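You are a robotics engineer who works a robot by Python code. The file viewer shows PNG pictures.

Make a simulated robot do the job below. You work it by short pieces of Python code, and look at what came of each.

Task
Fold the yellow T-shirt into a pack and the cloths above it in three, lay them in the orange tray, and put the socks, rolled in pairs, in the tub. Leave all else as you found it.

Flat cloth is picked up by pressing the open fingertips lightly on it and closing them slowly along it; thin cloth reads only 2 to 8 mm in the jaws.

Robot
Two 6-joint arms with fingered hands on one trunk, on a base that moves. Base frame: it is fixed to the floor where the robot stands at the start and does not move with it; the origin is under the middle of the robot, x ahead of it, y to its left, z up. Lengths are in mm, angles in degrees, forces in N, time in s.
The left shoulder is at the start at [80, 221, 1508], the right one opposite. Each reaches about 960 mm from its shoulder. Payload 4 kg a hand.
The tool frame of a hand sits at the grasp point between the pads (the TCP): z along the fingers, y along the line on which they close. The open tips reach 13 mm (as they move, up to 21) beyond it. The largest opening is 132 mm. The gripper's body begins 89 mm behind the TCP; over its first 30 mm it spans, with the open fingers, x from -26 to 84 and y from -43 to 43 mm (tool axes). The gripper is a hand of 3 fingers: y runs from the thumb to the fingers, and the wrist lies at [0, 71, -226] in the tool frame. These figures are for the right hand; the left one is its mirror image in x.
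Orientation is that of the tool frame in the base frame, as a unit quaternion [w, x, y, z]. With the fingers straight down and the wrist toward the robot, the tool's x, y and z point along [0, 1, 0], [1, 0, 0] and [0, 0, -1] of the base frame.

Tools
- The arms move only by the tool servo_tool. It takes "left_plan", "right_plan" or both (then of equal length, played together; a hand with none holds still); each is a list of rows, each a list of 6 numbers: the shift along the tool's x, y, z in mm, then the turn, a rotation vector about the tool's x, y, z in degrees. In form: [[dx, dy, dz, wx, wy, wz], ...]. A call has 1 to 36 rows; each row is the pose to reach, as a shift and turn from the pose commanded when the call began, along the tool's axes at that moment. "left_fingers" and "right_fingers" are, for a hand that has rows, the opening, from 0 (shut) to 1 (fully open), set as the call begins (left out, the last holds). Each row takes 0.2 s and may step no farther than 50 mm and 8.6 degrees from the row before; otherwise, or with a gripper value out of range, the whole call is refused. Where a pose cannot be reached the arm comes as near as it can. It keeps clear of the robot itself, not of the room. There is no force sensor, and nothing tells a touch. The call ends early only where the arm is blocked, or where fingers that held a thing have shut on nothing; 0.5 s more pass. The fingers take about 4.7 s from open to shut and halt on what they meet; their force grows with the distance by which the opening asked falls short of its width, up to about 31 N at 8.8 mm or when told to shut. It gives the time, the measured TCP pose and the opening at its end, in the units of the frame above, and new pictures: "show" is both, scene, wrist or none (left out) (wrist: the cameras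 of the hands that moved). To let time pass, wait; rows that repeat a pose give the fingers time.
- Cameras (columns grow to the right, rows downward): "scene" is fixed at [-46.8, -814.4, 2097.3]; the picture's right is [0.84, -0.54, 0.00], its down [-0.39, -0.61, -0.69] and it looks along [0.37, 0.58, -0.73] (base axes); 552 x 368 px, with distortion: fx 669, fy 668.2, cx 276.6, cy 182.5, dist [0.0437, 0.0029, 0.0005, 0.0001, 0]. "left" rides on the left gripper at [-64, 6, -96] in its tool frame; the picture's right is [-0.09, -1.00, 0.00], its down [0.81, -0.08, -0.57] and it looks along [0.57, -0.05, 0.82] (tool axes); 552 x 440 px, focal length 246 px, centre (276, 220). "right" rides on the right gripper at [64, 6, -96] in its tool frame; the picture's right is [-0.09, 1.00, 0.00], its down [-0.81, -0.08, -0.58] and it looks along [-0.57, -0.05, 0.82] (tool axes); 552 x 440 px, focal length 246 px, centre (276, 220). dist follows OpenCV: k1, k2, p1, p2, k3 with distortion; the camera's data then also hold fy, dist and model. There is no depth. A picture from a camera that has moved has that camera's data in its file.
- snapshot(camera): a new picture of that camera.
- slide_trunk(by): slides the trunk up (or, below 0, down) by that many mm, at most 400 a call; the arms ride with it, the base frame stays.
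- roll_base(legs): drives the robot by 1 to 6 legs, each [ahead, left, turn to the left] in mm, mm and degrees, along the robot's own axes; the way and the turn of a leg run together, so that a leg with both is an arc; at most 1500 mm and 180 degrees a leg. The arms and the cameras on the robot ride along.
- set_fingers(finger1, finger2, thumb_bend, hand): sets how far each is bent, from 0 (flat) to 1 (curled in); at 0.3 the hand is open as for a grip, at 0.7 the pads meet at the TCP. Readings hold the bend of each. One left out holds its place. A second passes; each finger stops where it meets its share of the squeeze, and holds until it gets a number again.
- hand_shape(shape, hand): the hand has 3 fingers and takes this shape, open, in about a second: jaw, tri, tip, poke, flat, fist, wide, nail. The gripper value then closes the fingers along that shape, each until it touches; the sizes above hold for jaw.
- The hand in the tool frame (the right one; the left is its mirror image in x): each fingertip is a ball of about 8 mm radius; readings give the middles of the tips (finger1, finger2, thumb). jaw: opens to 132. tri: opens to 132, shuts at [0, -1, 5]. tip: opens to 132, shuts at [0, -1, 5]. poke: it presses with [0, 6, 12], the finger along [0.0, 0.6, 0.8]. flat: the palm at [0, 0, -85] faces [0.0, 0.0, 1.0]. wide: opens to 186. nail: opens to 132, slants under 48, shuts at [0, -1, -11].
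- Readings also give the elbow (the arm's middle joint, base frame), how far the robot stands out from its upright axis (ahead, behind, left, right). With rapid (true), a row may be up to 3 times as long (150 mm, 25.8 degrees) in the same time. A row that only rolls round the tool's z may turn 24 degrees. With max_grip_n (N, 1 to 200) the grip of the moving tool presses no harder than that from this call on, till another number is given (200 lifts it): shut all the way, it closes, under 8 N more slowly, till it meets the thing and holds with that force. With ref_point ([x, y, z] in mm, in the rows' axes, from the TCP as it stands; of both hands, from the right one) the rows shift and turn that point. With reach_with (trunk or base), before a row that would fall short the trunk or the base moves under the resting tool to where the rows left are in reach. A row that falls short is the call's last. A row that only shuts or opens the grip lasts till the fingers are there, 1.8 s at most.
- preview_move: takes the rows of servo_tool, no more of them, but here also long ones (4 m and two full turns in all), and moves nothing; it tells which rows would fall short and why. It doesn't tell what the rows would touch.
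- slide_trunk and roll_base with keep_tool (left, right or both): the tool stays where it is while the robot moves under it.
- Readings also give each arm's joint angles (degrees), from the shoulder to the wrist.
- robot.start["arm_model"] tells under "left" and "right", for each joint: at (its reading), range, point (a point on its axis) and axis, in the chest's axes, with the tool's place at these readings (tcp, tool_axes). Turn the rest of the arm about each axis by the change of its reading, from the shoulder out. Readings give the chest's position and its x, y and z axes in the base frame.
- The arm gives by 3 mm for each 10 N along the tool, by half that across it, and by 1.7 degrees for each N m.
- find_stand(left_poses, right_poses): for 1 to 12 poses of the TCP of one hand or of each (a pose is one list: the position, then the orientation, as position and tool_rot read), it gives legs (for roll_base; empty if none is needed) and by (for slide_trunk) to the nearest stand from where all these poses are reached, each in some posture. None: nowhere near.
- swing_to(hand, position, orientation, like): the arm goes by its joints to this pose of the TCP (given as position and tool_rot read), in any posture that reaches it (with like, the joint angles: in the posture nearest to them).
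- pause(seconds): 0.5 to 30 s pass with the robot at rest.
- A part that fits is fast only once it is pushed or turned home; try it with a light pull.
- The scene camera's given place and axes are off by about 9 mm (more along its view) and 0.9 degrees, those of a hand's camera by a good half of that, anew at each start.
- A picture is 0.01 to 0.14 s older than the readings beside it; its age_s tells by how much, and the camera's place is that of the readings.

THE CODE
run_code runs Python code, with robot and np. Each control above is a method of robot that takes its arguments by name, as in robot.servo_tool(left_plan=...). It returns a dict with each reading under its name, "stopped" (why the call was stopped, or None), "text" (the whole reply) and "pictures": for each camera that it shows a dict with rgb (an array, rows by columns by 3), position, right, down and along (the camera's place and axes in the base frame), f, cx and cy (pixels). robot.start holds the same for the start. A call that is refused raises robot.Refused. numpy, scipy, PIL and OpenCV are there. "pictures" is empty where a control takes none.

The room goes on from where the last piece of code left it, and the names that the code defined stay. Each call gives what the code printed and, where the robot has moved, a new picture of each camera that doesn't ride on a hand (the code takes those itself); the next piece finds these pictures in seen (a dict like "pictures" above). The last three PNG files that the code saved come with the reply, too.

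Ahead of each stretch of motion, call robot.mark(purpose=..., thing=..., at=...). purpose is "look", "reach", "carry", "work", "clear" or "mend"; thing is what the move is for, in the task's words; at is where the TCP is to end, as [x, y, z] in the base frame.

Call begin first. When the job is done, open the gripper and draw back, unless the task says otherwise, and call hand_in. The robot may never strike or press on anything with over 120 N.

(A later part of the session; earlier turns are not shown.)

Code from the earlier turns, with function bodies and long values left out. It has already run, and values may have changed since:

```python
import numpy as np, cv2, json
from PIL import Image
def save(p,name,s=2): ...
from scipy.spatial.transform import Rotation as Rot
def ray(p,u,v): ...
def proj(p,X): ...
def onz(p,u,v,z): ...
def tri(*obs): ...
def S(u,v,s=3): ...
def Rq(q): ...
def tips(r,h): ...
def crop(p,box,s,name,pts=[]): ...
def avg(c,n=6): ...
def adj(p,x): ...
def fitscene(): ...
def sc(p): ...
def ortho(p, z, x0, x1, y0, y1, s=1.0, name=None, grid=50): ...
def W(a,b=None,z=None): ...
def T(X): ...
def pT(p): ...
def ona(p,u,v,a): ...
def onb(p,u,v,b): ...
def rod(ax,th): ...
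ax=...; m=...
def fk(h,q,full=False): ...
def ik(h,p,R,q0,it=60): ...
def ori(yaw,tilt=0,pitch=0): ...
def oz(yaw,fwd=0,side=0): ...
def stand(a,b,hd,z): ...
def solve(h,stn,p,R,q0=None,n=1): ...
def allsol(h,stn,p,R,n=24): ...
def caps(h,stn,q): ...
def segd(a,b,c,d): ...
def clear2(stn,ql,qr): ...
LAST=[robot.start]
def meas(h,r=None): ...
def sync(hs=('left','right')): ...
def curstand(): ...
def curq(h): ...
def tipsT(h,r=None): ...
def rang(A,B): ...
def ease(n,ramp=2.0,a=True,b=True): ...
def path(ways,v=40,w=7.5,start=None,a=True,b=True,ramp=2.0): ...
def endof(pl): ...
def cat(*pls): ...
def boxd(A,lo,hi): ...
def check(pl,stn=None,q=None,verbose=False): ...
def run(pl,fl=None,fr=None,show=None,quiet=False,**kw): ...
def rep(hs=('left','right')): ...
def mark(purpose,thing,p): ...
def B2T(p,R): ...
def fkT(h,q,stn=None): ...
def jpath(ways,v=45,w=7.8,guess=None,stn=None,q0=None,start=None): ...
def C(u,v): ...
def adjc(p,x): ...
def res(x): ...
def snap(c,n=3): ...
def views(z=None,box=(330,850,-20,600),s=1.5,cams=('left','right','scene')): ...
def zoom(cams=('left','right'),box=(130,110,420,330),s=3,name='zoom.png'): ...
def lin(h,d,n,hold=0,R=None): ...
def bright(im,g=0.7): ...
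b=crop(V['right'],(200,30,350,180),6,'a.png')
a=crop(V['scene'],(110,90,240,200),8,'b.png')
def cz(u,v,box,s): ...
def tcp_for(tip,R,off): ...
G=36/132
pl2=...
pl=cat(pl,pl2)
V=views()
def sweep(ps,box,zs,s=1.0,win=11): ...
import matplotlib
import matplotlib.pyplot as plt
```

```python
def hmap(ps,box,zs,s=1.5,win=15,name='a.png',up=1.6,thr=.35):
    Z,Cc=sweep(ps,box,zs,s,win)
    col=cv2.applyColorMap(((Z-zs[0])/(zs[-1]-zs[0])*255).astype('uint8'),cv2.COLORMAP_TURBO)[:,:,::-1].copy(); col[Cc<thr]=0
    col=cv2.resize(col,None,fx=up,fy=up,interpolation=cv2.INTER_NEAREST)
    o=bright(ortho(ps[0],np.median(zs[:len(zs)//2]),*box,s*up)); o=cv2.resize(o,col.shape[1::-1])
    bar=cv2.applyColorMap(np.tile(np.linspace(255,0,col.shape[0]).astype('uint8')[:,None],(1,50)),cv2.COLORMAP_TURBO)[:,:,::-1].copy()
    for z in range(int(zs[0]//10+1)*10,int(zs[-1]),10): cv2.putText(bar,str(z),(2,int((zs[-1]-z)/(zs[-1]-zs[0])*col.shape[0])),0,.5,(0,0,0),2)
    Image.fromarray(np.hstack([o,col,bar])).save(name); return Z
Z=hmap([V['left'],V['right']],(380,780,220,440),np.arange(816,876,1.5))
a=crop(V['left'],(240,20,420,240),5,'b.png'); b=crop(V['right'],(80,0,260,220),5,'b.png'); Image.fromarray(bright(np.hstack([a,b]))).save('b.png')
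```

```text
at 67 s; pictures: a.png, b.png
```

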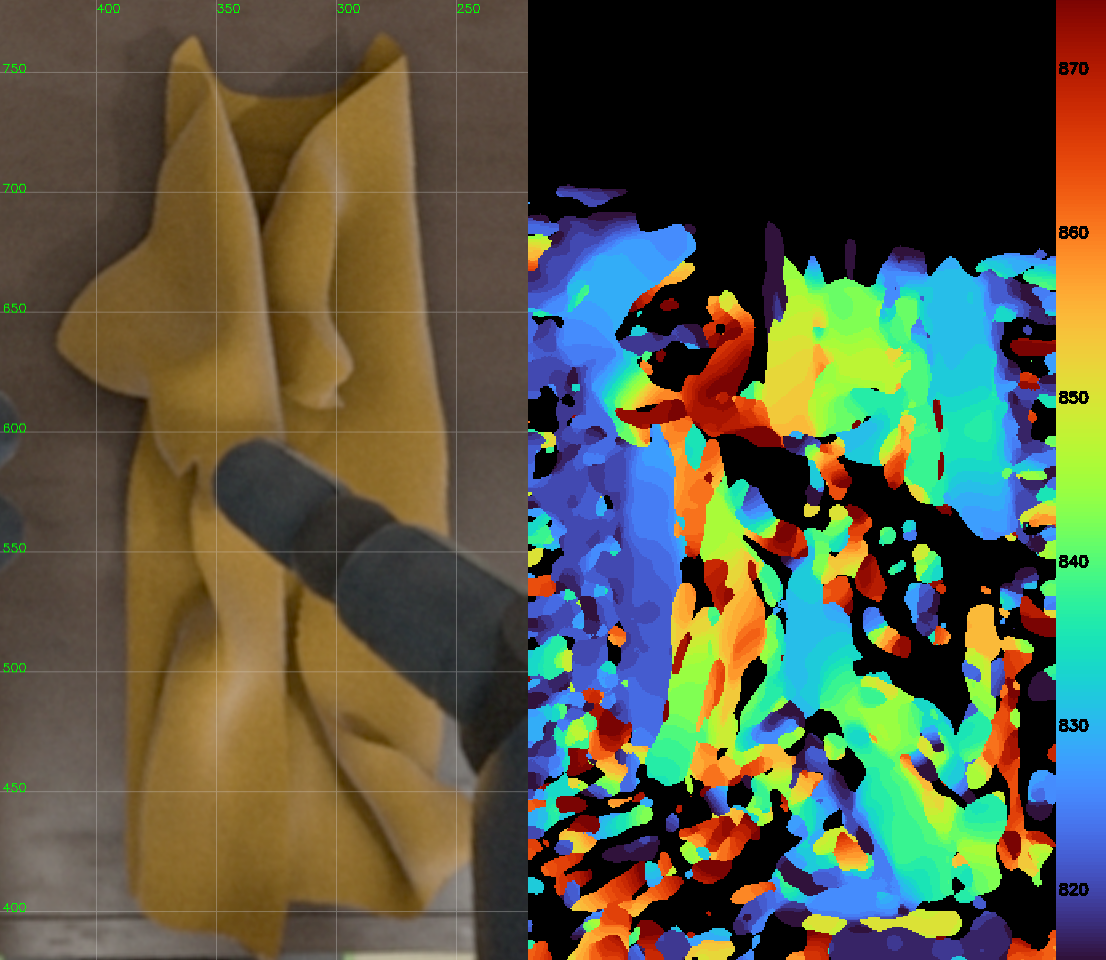

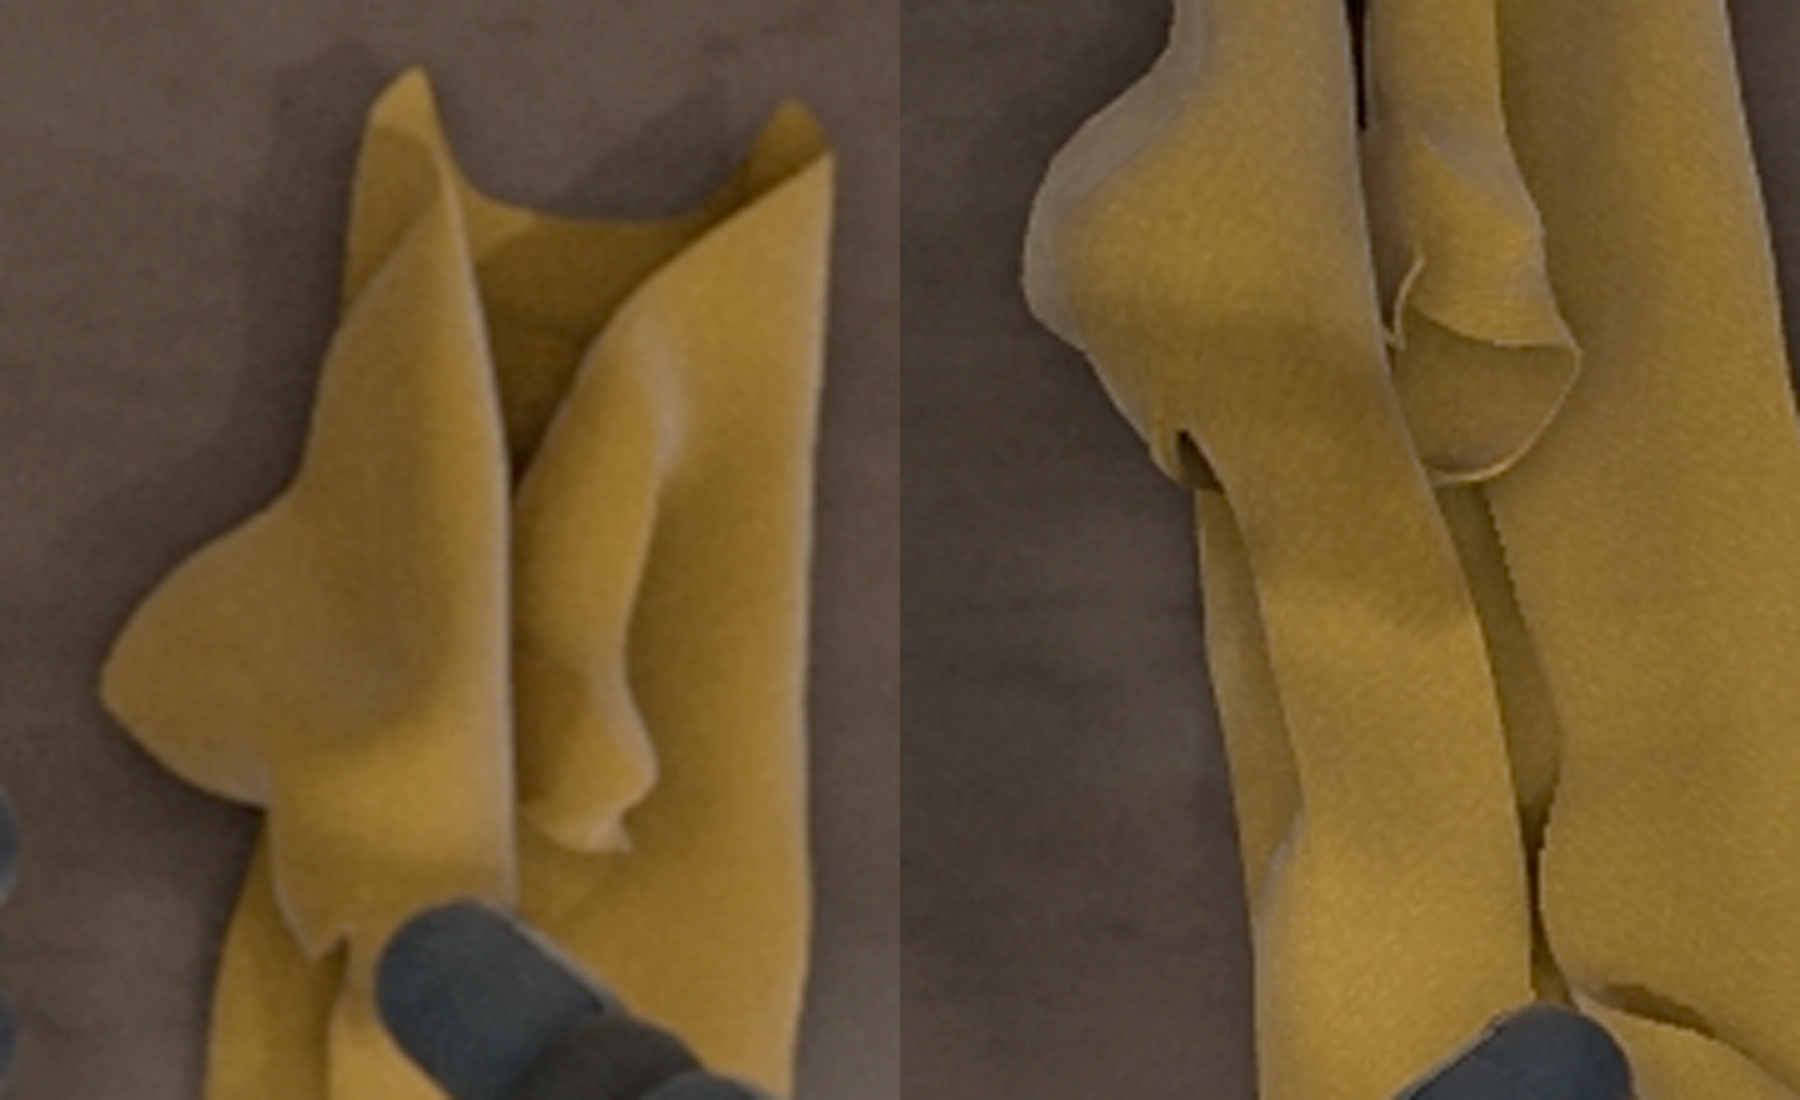

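```python
RLs=oz(90,0,-16); F=[0,20,5]
RRh=oz(-130)
pl=path({'left':[(tcp_for([625,320,915],oz(90,8,-10),F),oz(90,8,-10)),(tcp_for([636,284,875],RLs,F),RLs),(tcp_for([636,284,842],RLs,F),RLs)],
         'right':[([512,275,905],oz(-115,8)),([522,284,866],RRh),([522,284,836],RRh)]},v=[38,28,13])
q=check(pl)
pl2=path({'left':[(tcp_for([636,305,839],RLs,F),RLs),(tcp_for([636,360,841],RLs,F),RLs),(tcp_for([634,430,838],RLs,F),RLs),(tcp_for([630,500,836],RLs,F),RLs)]},v=16,start=endof(pl))
check(pl2,q=q)
mark('mend','yellow T-shirt',pl2['left'][-1][0])
run(pl,fl=24/132); run(pl2); V=views()
```

```text
rows 13 {'left': [0.0, 0.0, 25.8, 8.6], 'right': [0.0, 0.0, 20.8, 7.6]} arms 25 {'shelf': (201, 'r', 3, 4), 'trayfront': (214, 'r', 3, 4), 'wall': (104, 'l', 6, 8), 'top': (86, 'r', 4, 12)}
   q {'left': [-11.0, 33.0, 53.0, 56.0, -78.0, 93.0], 'right': [-22.0, 8.0, 91.0, 19.0, -64.0, 149.0]}
rows 15 {'left': [0.0, 0.0, 18.6, 1.6]} arms 26 {'shelf': (340, 'l', 4, 0), 'trayfront': (366, 'l', 4, 0), 'wall': (104, 'l', 6, 0), 'top': (92, 'l', 4, 14)}
   q {'left': [11.0, 32.0, 54.0, 55.0, -96.0, 80.0]}
t 70.1 left [636.  265.  852.1] err [ 0.  -1.2 -0.2] 0.3 gap 23.4 tips [[-12.7, 20.3, 5.3], [12.4, 20.5, 6.4], [0.1, -21.4, 4.1]] tipz [841.5 840.3 854. ]
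t 70.1 right [521.8 284.3 837.6] err [-0.2  0.3  1.6] 0.3 gap 37.1 tips [[12.5, 26.3, 5.1], [-12.2, 25.8, 4.3], [-0.1, -26.6, 3.6]] tipz [832.6 833.4 833.9]
t 73.8 left [630.3 481.7 845.4] err [ 0.3 -0.5 -0.9] 0.1 gap 23.4 tips [[-12.2, 21.4, 5.0], [12.4, 20.2, 5.2], [0.1, -21.4, 4.1]] tipz [834.7 834.8 847.4]
at 74 s; pictures: scene, hands.png, top.png
```

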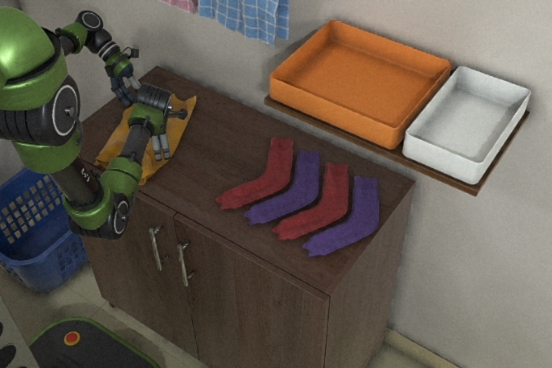

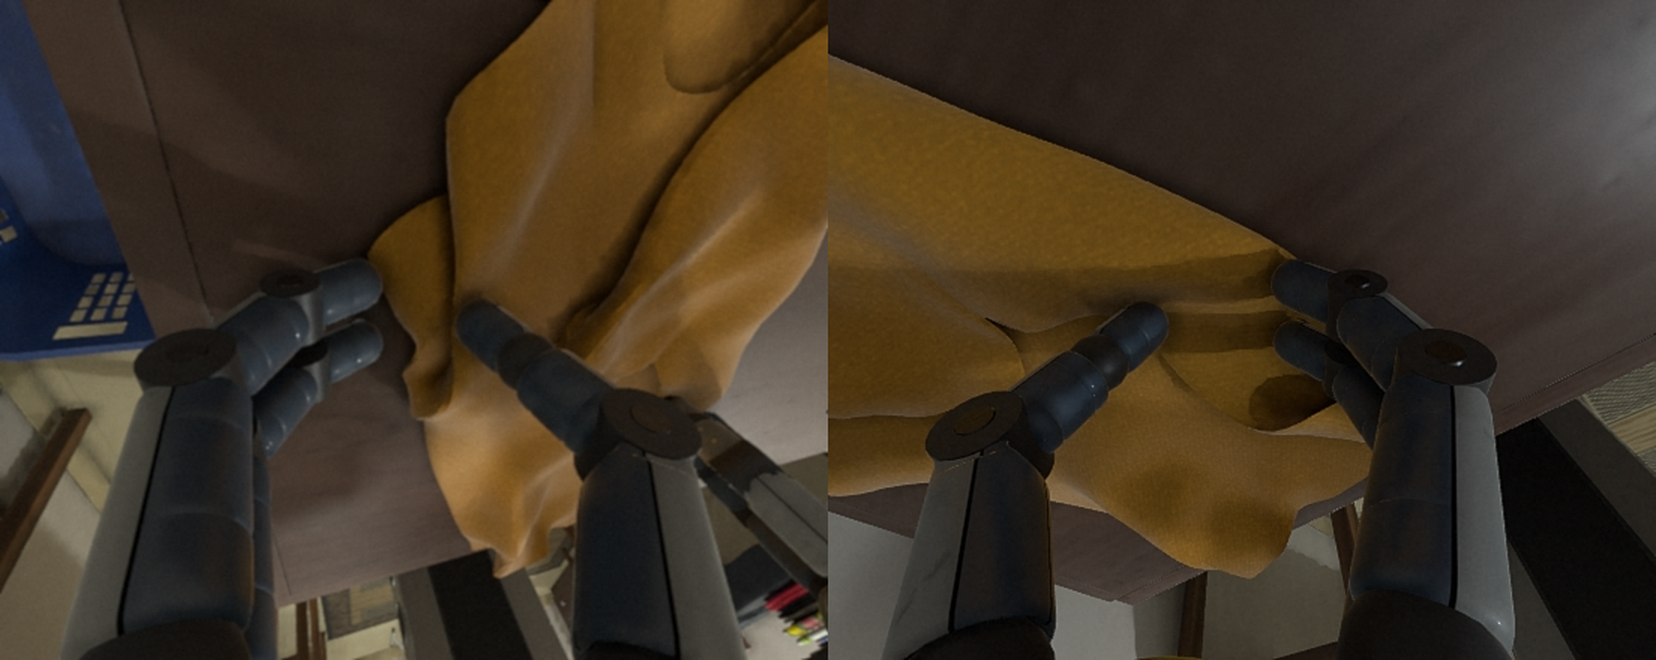

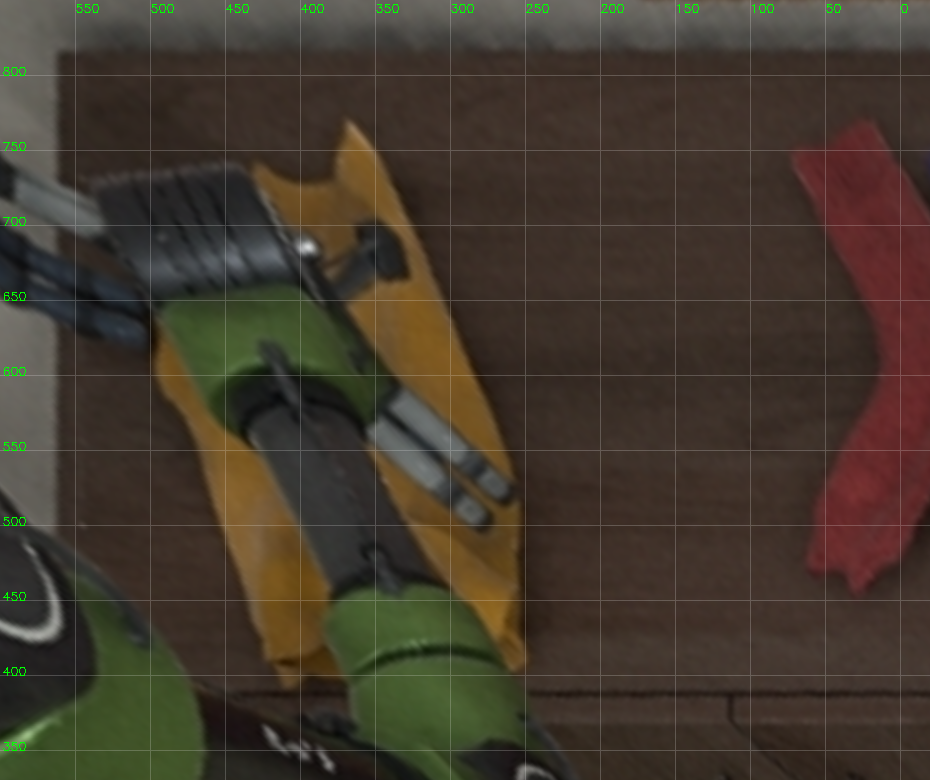

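```python
pl=path({'left':[([630,492,890],oz(90,4,-12)),([615,480,985],oz(90,24))]},v=[24,36])
check(pl)
mark('mend','yellow T-shirt',pl['left'][-1][0])
run(pl,fl=36/132); V=views()
Image.fromarray(bright(np.hstack([ortho(V['left'],828,360,800,220,560,2.2),ortho(V['scene'],828,360,800,220,560,2.2)]))).save('c.png')
```

```text
rows 7 {'left': [0.0, 0.0, 14.9, 10.4]} arms 138 {'shelf': (481, 'l', 4, 6), 'trayfront': (491, 'l', 4, 6), 'wall': (111, 'l', 6, 0), 'top': (100, 'l', 4, 0)}
   q {'left': [5.0, 15.0, 104.0, 42.0, -97.0, 90.0]}
t 75.9 left [615.5 480.5 983.9] err [ 0.5  0.5 -1.1] 0.3 gap 34.9 tips [[-11.7, 26.8, 5.8], [12.3, 25.9, 6.1], [-0.5, -27.4, 4.0]] tipz [983.2 973.2 980.5]
at 76 s; pictures: scene, hands.png, top.png, c.png
```

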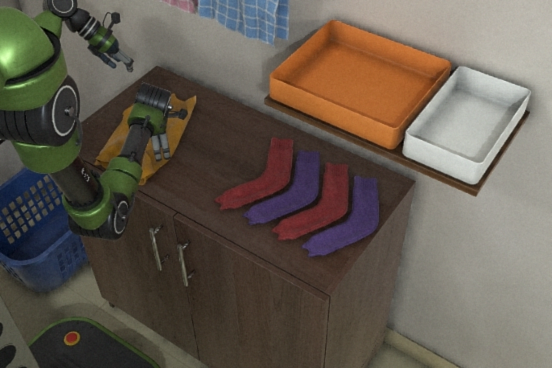

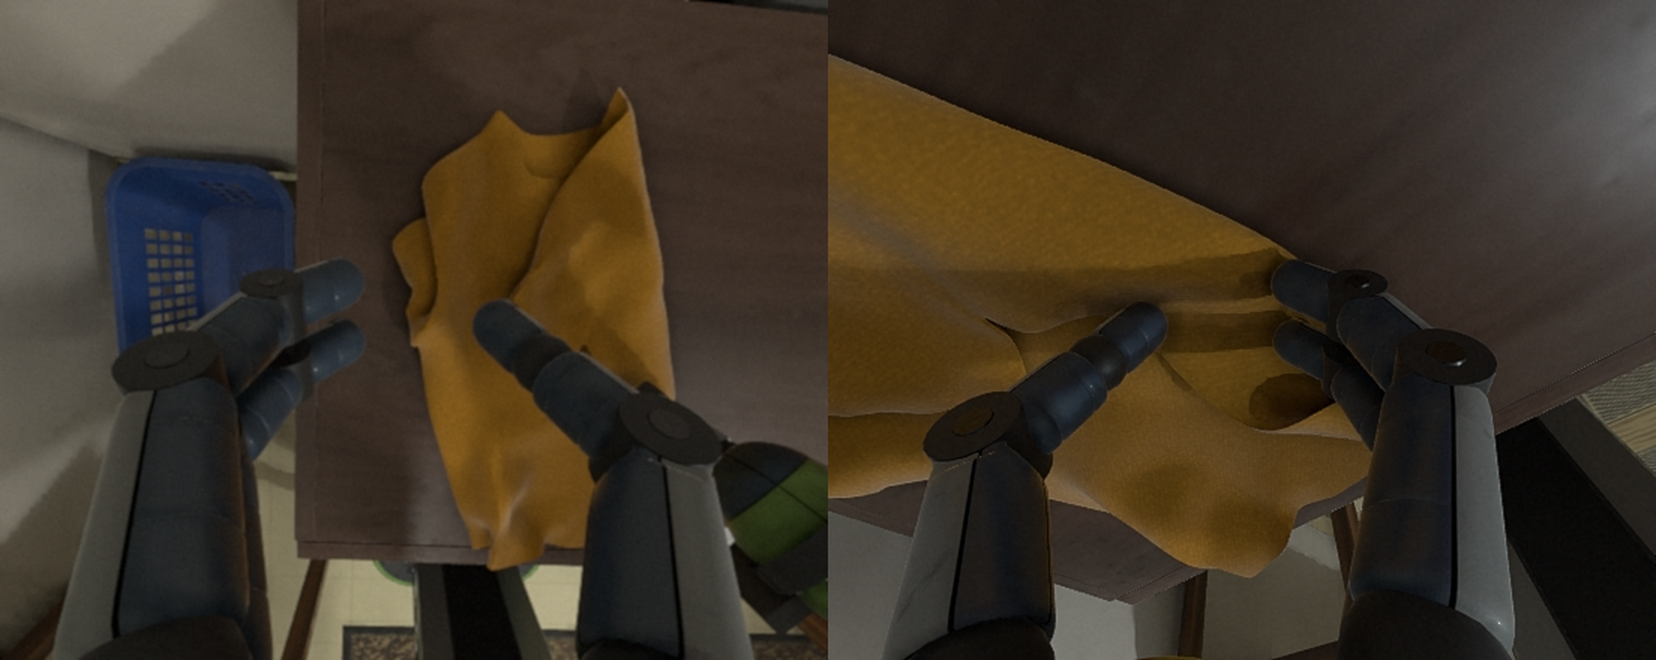

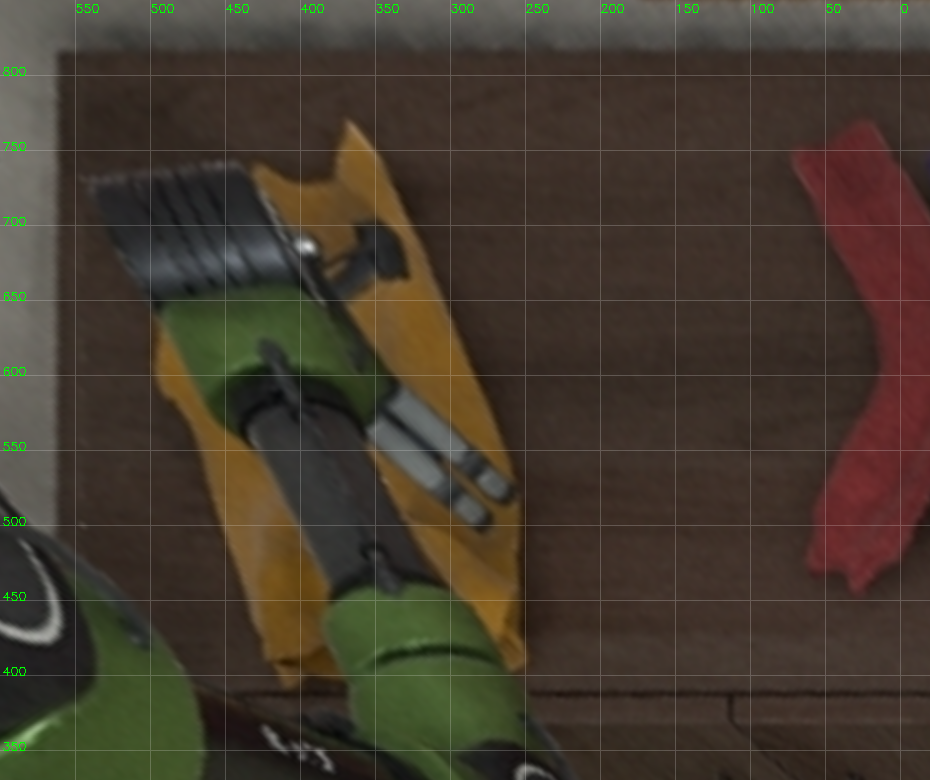

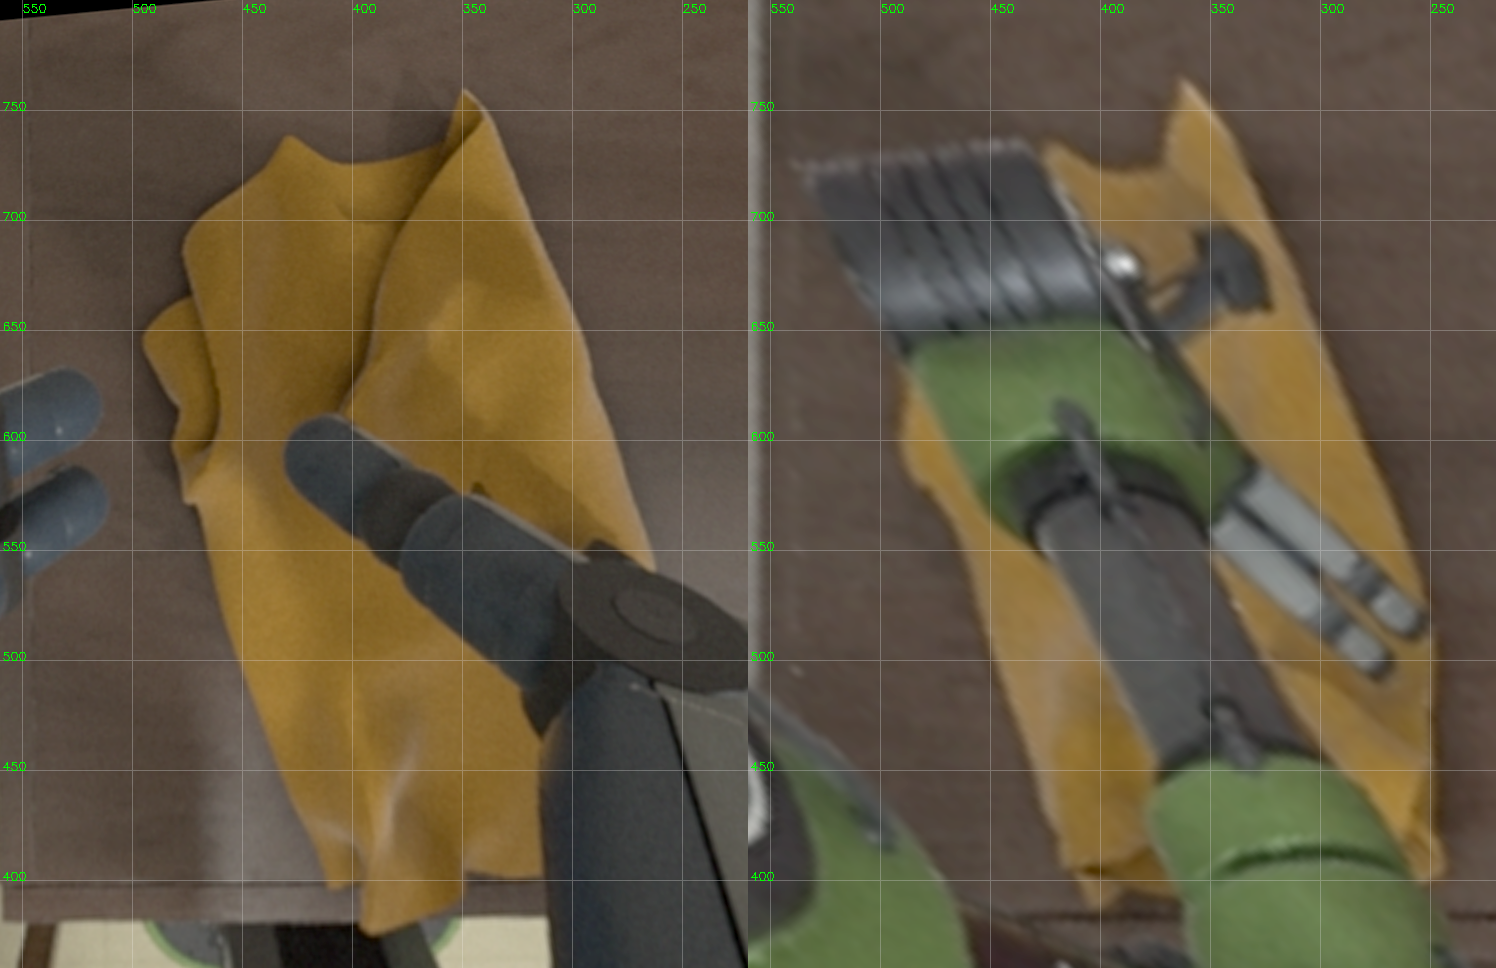

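```python
RLs=oz(112)@Rot.from_euler('x',-14,degrees=True).as_matrix(); F=[0,26,5]
print(RLs@[0,26,5],RLs@[0,-26,4])
pl=path({'left':[(tcp_for([632,484,880],RLs,F),RLs),(tcp_for([634,482,831],RLs,F),RLs)]},v=[36,15])
pl2=path({'left':[(tcp_for([596,545,830],RLs,F),RLs)]},v=13,start=endof(pl))
check(cat(pl,pl2))
mark('mend','yellow T-shirt',pl2['left'][-1][0])
run(pl); zoom(('left',),box=(60,40,490,380),s=2,name='z0.png')
```

```text
[-9.9 24.5  1.4] [  9.1 -22.5 -10.2]
rows 19 {'left': [0.0, 0.0, 18.2, 6.7]} arms 108 {'shelf': (446, 'l', 3, 8), 'trayfront': (460, 'l', 3, 6), 'wall': (94, 'l', 6, 9), 'top': (75, 'l', 4, 16)}
   q {'left': [3.0, 24.0, 70.0, 25.0, -85.0, 109.0]}
t 78.9 left [645.9 452.6 838.7] err [ 2.  -4.9  9.1] 1.0 gap 33.9 tips [[-11.7, 26.8, 5.8], [12.3, 25.9, 6.1], [-0.6, -20.9, 2.4]] tipz [839.1 838.6 831.7]
at 79 s; pictures: scene, z0.png
```

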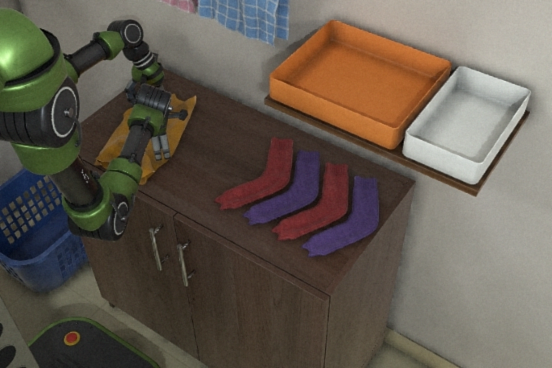

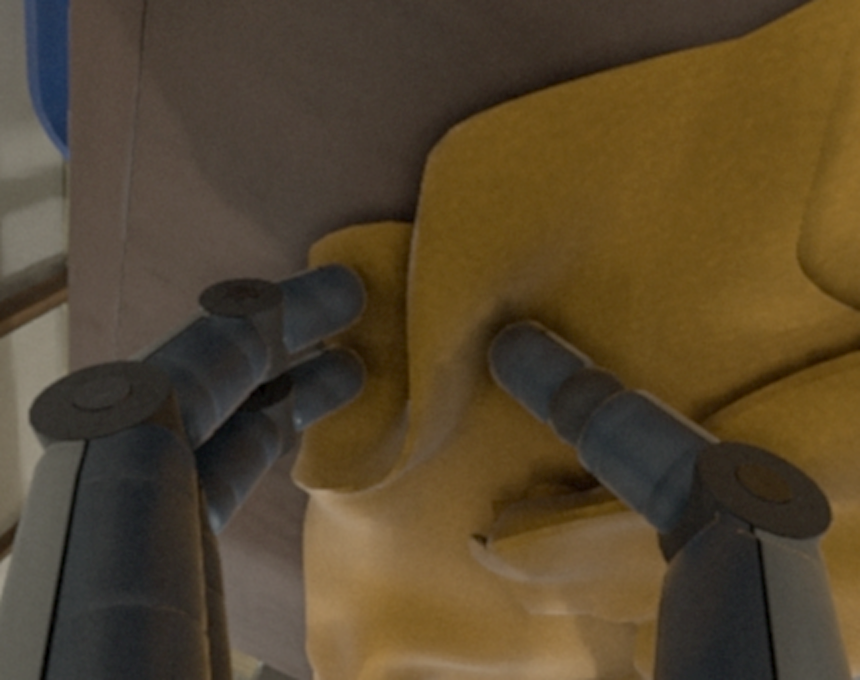

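```python
def op(yaw,lean=0,tilt=0):
    """yaw of tool y; lean>0 lowers the two fingers (wrist goes to the fingers' side)"""
    return oz(yaw)@Rot.from_euler('x',lean,degrees=True).as_matrix()@Rot.from_euler('y',tilt,degrees=True).as_matrix()
RLs=op(112,12)
assert (RLs@[0,26,5])[2]<(RLs@[0,-26,4])[2]
R0=op(112,0)
pl=path({'left':[(tcp_for([634,482,842],R0,F),R0),(tcp_for([634,482,830.5],RLs,F),RLs)]},v=10,w=7)
pl2=path({'left':[(tcp_for([600,540,829.5],RLs,F),RLs)]},v=13,start=endof(pl))
check(cat(pl,pl2))
mark('mend','yellow T-shirt',pl2['left'][-1][0])
run(cat(pl,pl2)); V=views()
```

```text
rows 12 {'left': [0.0, 0.0, 30.2, 7.6]} arms 114 {'shelf': (458, 'l', 3, 0), 'trayfront': (474, 'l', 3, 0), 'wall': (96, 'l', 6, 0), 'top': (83, 'l', 4, 0)}
   q {'left': [14.0, 20.0, 72.0, 52.0, -85.0, 97.0]}
t 82.0 left [609.5 517.1 839.2] err [ 0.4 -0.3 -0.6] 0.2 gap 37.4 tips [[-12.1, 25.8, 5.6], [12.2, 24.9, 5.1], [-0.3, -28.6, 3.6]] tipz [828.4 829.1 841.6]
at 82 s; pictures: scene, hands.png, top.png
```

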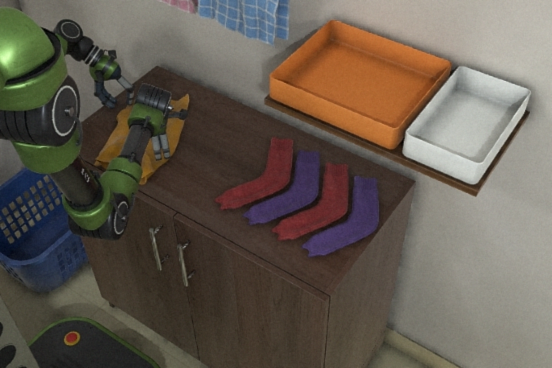

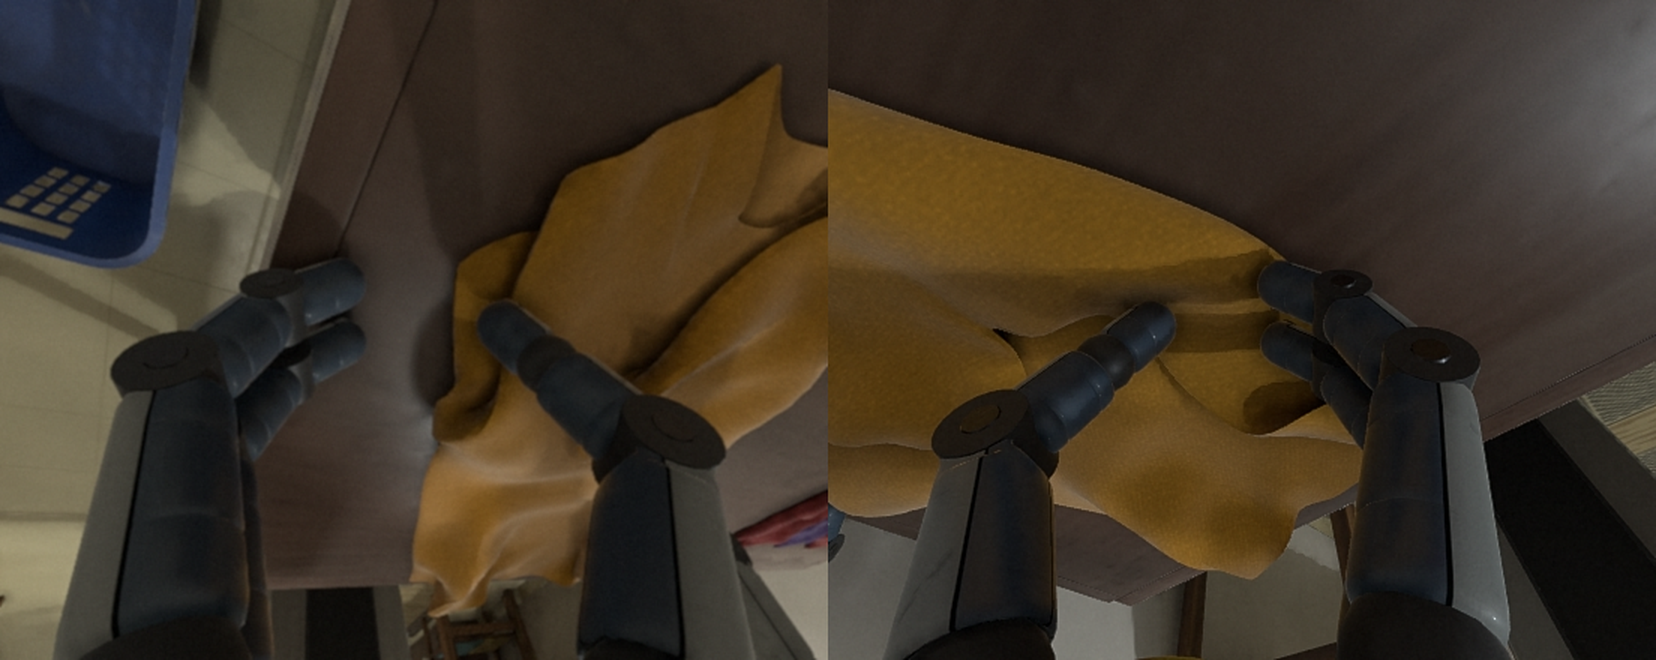

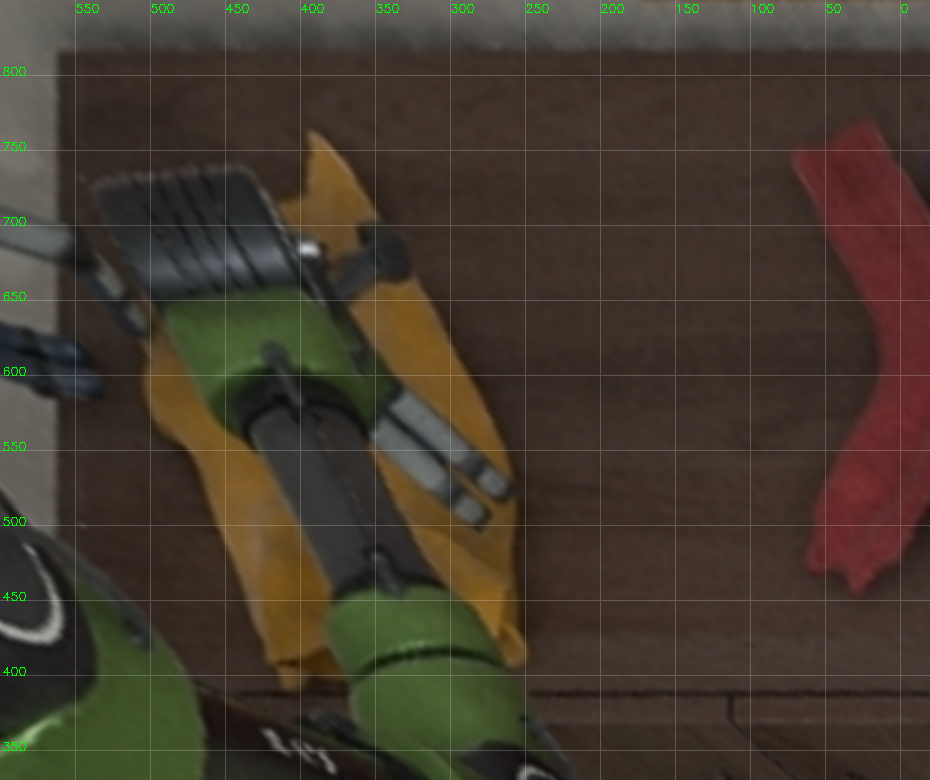

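```python
p=snap('left',8)
Image.fromarray(bright(crop(p,(250,90,460,340),5,'a.png'),.6)).save('a.png')
Image.fromarray(bright(ortho(p,828,520,760,360,560,4,grid=20))).save('c.png')
```

```text
at 82 s; pictures: a.png, c.png
```

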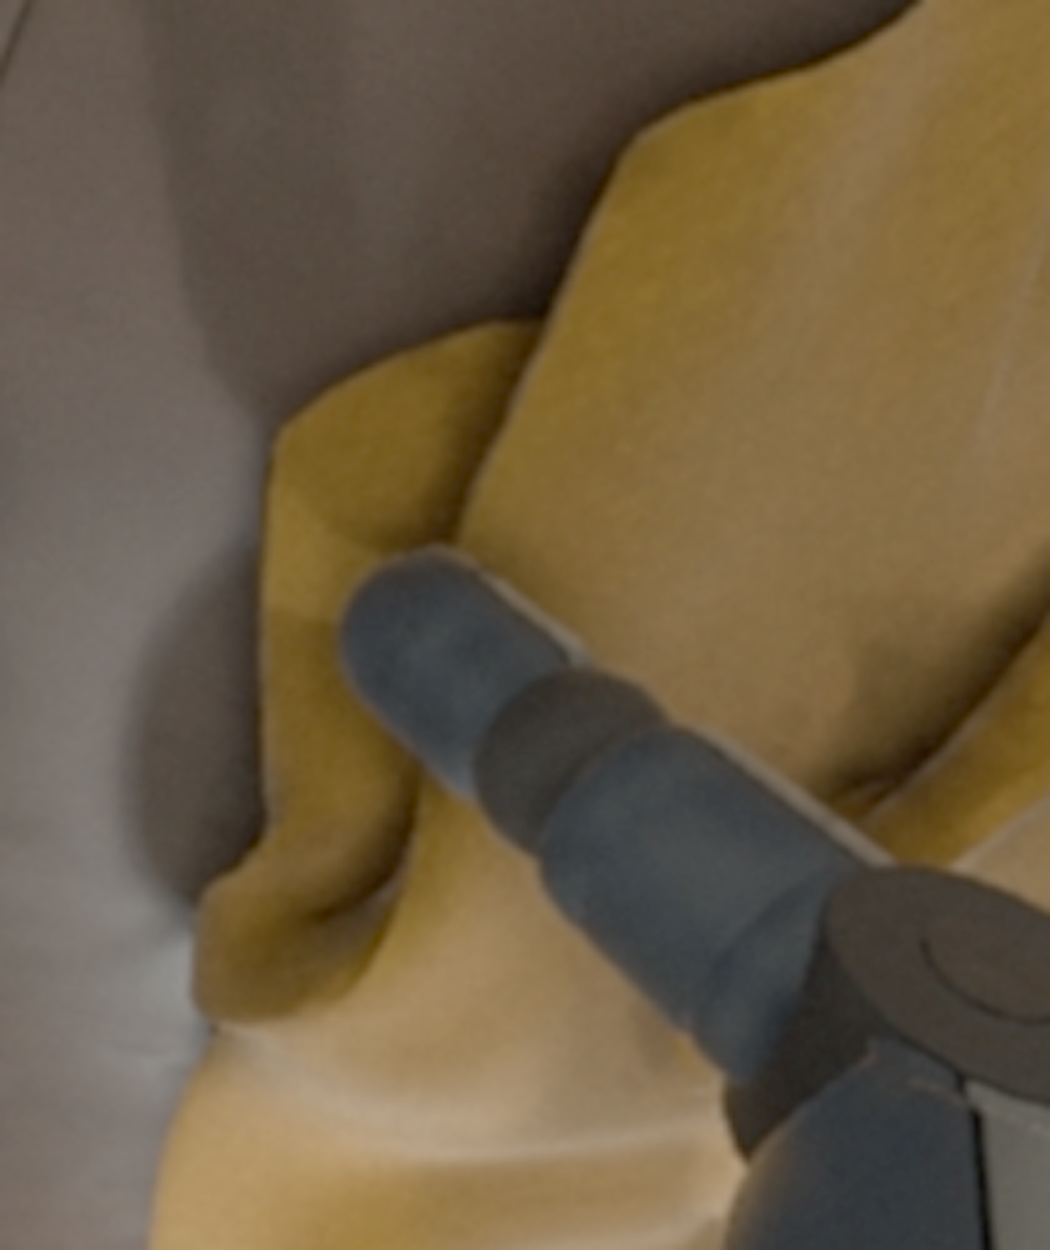

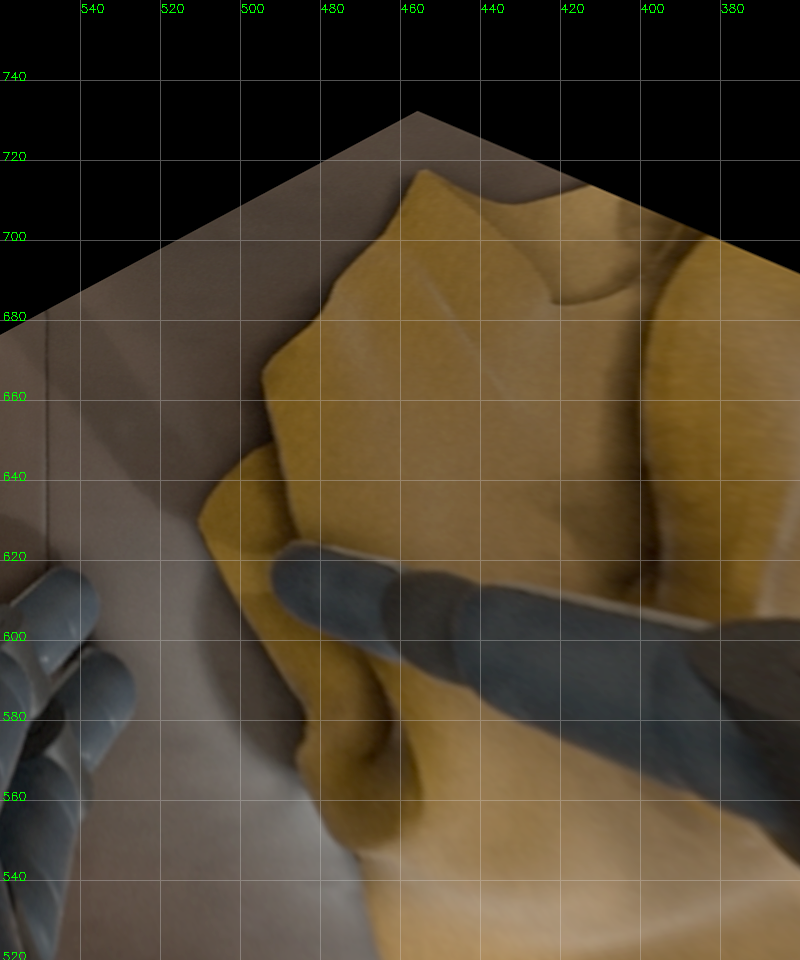

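```python
Rp=op(119,7); n=-Rp[:,1].copy(); n[2]=0; n/=np.linalg.norm(n)
tp=tcp_for([619,488,833],Rp,[0,-21,4])
pl=path({'left':[(tp+[0,0,14],Rp),(tp,Rp)]},v=9)
mark('mend','yellow T-shirt',tp)
run(pl,fl=24/132); zoom(('left',),name='z0.png')
run({'left':lin('left',n*11+[0,0,-1.5],4,3)},fl=0); zoom(('left',),name='z1.png')
```

```text
t 83.7 left [609.1 506.1 836.6] err [ 0.5 -0.5  2.2] 0.2 gap 25.3 tips [[-11.4, 20.4, 4.8], [12.3, 20.7, 4.9], [0.2, -20.6, 2.2]] tipz [829.3 829.1 837. ]
t 85.7 left [615.8 496.2 835.8] err [ 1.8 -0.8  2.9] 0.2 gap 0.0 tips [[-12.4, -2.6, 2.2], [12.0, 0.4, 2.0], [0.3, -5.1, 1.0]] tipz [834.  833.8 835.4]
at 86 s; pictures: scene, z0.png, z1.png
```

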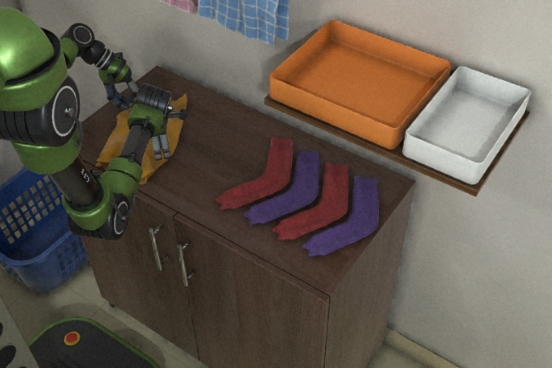

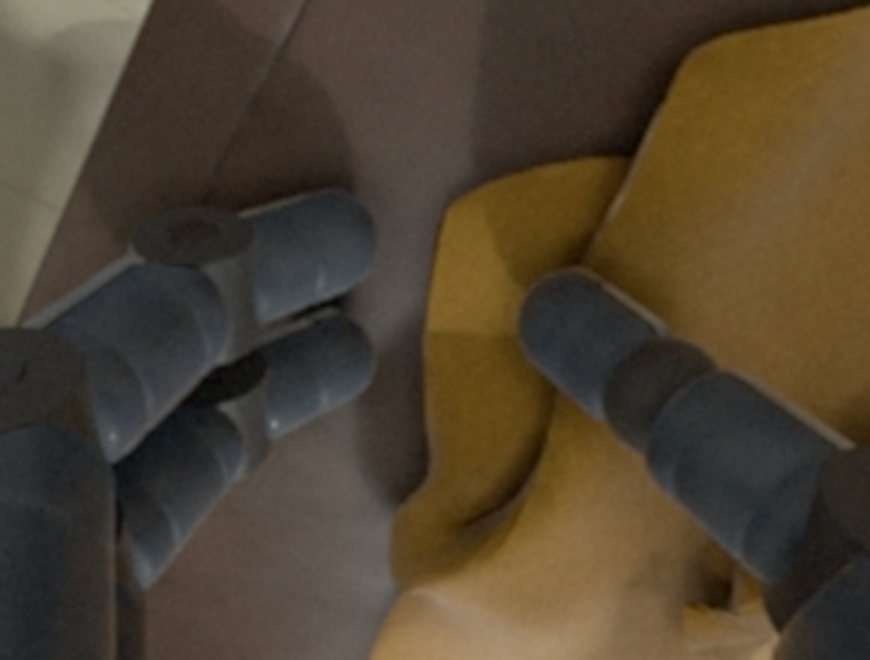

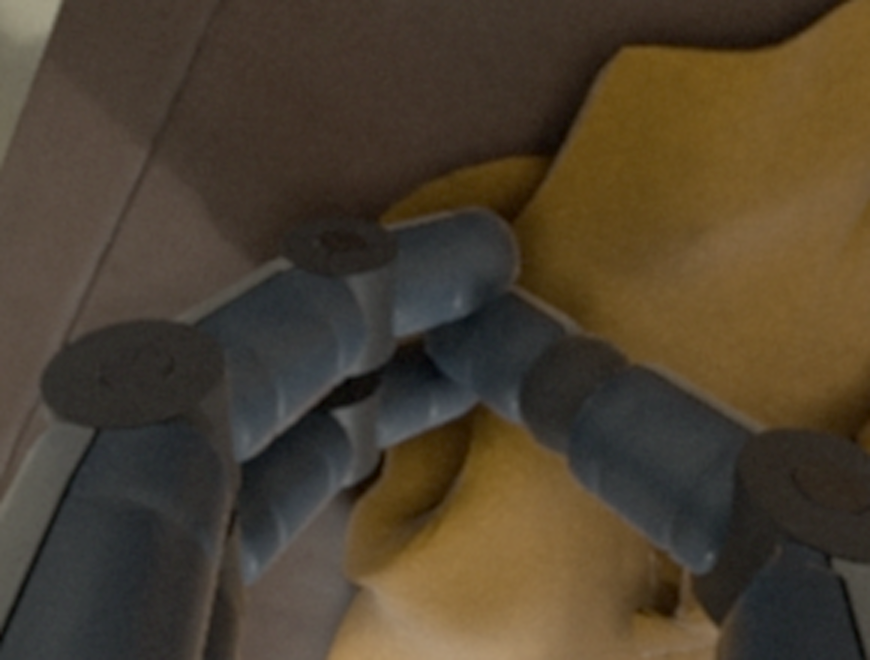

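```python
Ra=oz(-72); Rb=oz(-90)
pl=path({'right':[([535,288,872],oz(-122)),([640,335,885],oz(-85)),([662,352,862],Ra),([662,352,835.5],Ra)]},v=[25,36,25,13])
pl2=path({'right':[([677,292,835.5],Rb)]},v=11,start=endof(pl))
check(cat(pl,pl2))
mark('mend','yellow T-shirt',pl2['right'][-1][0])
run(pl,fr=36/132); zoom(name='z0.png',box=(60,40,490,380),s=2)
```

```text
rows 20 {'right': [396.9, 101.9, 0.0, 251.8]} arms 71 {'shelf': (161, 'r', 1, 19), 'trayfront': (166, 'r', 1, 19), 'wall': (16, 'r', 3, 18), 'top': (86, 'r', 4, 17)}
   q {'right': [-14.0, 61.0, 13.0, 43.0, -66.0, -172.0]}
t 89.1 right [662.4 352.2 859.5] err [ 0.4  0.2 24. ] 0.1 gap 35.8 tips [[12.0, 25.9, 4.8], [-11.6, 25.7, 4.5], [0.2, -26.8, 3.9]] tipz [854.7 855.1 855.5]
at 89 s; pictures: scene, z0.png
```

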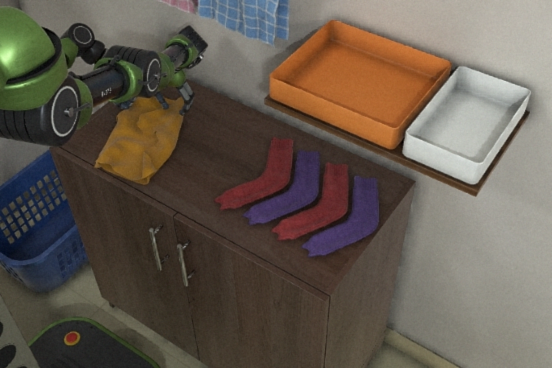

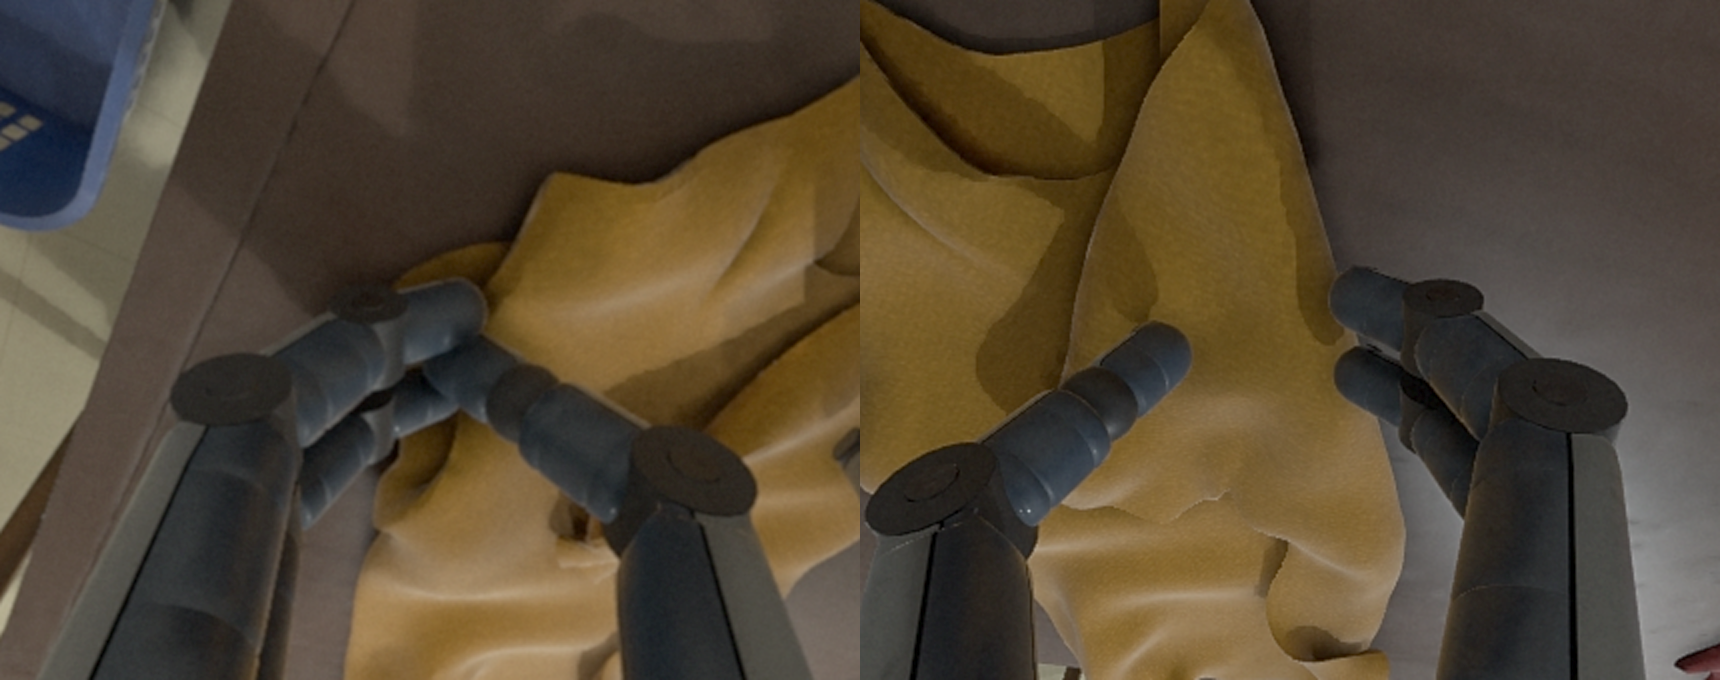

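```python
print(LAST[0]['text'][:600])
sync(['right'])
_run=run
def feasible(pl):
    stn=curstand(); bad=[]
    for h in pl:
        q=curq(h)
        for i,(p,R) in enumerate(pl[h]):
            q,e,ea=solve(h,stn,p,R,q)
            if e>2.5 or ea>1: bad.append((h,i,round(e),round(ea))); break
    return bad
def run(pl,*a,force=False,**k):
    bad=feasible(pl)
    if bad and not force: raise RuntimeError('unreachable %s'%bad)
    r=_run(pl,*a,**k)
    if 'short' in r['text']: print('NOTE',r['text'][:400])
    return r
stn=curstand()
for yaw in(-72,-85,-95,-105,-115):
    for p in([660,355,835],[675,295,835]):
        print(yaw,p,*solve('right',stn,p,oz(yaw),[-20,40,40,40,-70,100]))
```

```text
time: 89.1
left_position: [366.4, 700.7, 835.7]
left_tool_rot: [0.027, -0.441, 0.895, -0.056]
left_finger_gap: 0.0
left_shape: jaw
left_bend: [0.74, 0.73, 0.78]
left_fingertips: [[-12.4, -2.6, 2.2], [12.0, 0.4, 2.0], [0.3, -5.1, 1.0]]
left_joint angles: [8.6, 18.1, 0.0, 76.4, 44.6, -78.4, 107.3]
left_elbow: [-5.0, 575.0, 1063.0]
right_position: [466.8, 587.3, 859.5]
right_tool_rot: [0.001, 0.935, 0.354, 0.0]
right_finger_gap: 35.8
right_shape: jaw
right_bend: [0.59, 0.59, 0.59]
right_fingertips: [[12.0, 25.9, 4.8], [-11.6, 25.7, 4.5], [0.2, -26.8, 3.9]]
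right_joint angles: [-19.9, 56.1, 0.0, 1
-72 [660, 355, 835] [-20.1  60.8   2.   43.  -67.9  73.7] 15.880282776706961 0.841962426441771
-72 [675, 295, 835] [-14.6  51.1  22.1  40.2 -79.2  76.8] 12.599362151843891 0.6237132508493881
-85 [660, 355, 835] [-20.3  52.6  17.9  43.  -65.4  88.6] 0.008537081781660402 0.0008515708116525054
-85 [675, 295, 835] [-14.7  49.3  24.6  41.9 -71.5  86.8] 0.02839360375742272 0.0018227468426377817
-95 [660, 355, 835] [-20.7  45.4  32.2  40.1 -64.  102. ] 0.00014415268871684095 2.2411843441742094e-05
-95 [675, 295, 835] [-15.   43.7  35.3  40.4 -68.7  98.3] 0.00030088843505384296 3.694411117555113e-05
-105 [660, 355, 835] [-21.3  41.5  39.3  36.7 -60.1 113.6] 0.00011030706140045025 1.32112195717663e-05
-105 [675, 295, 835] [-15.4  40.1  42.   37.8 -64.6 109.2] 0.0001814583052547644 1.9633089158264356e-05
-115 [660, 355, 835] [-22.1  38.8  44.3  31.9 -55.9 125.4] 0.006023258154547842 9.453849098532344e-05
-115 [675, 295, 835] [-16.1  37.3  47.   33.9 -60.1 120.4] 0.0019569696754268995 0.00012285462403584845
at 89 s; pictures: none, as the robot has not moved
```

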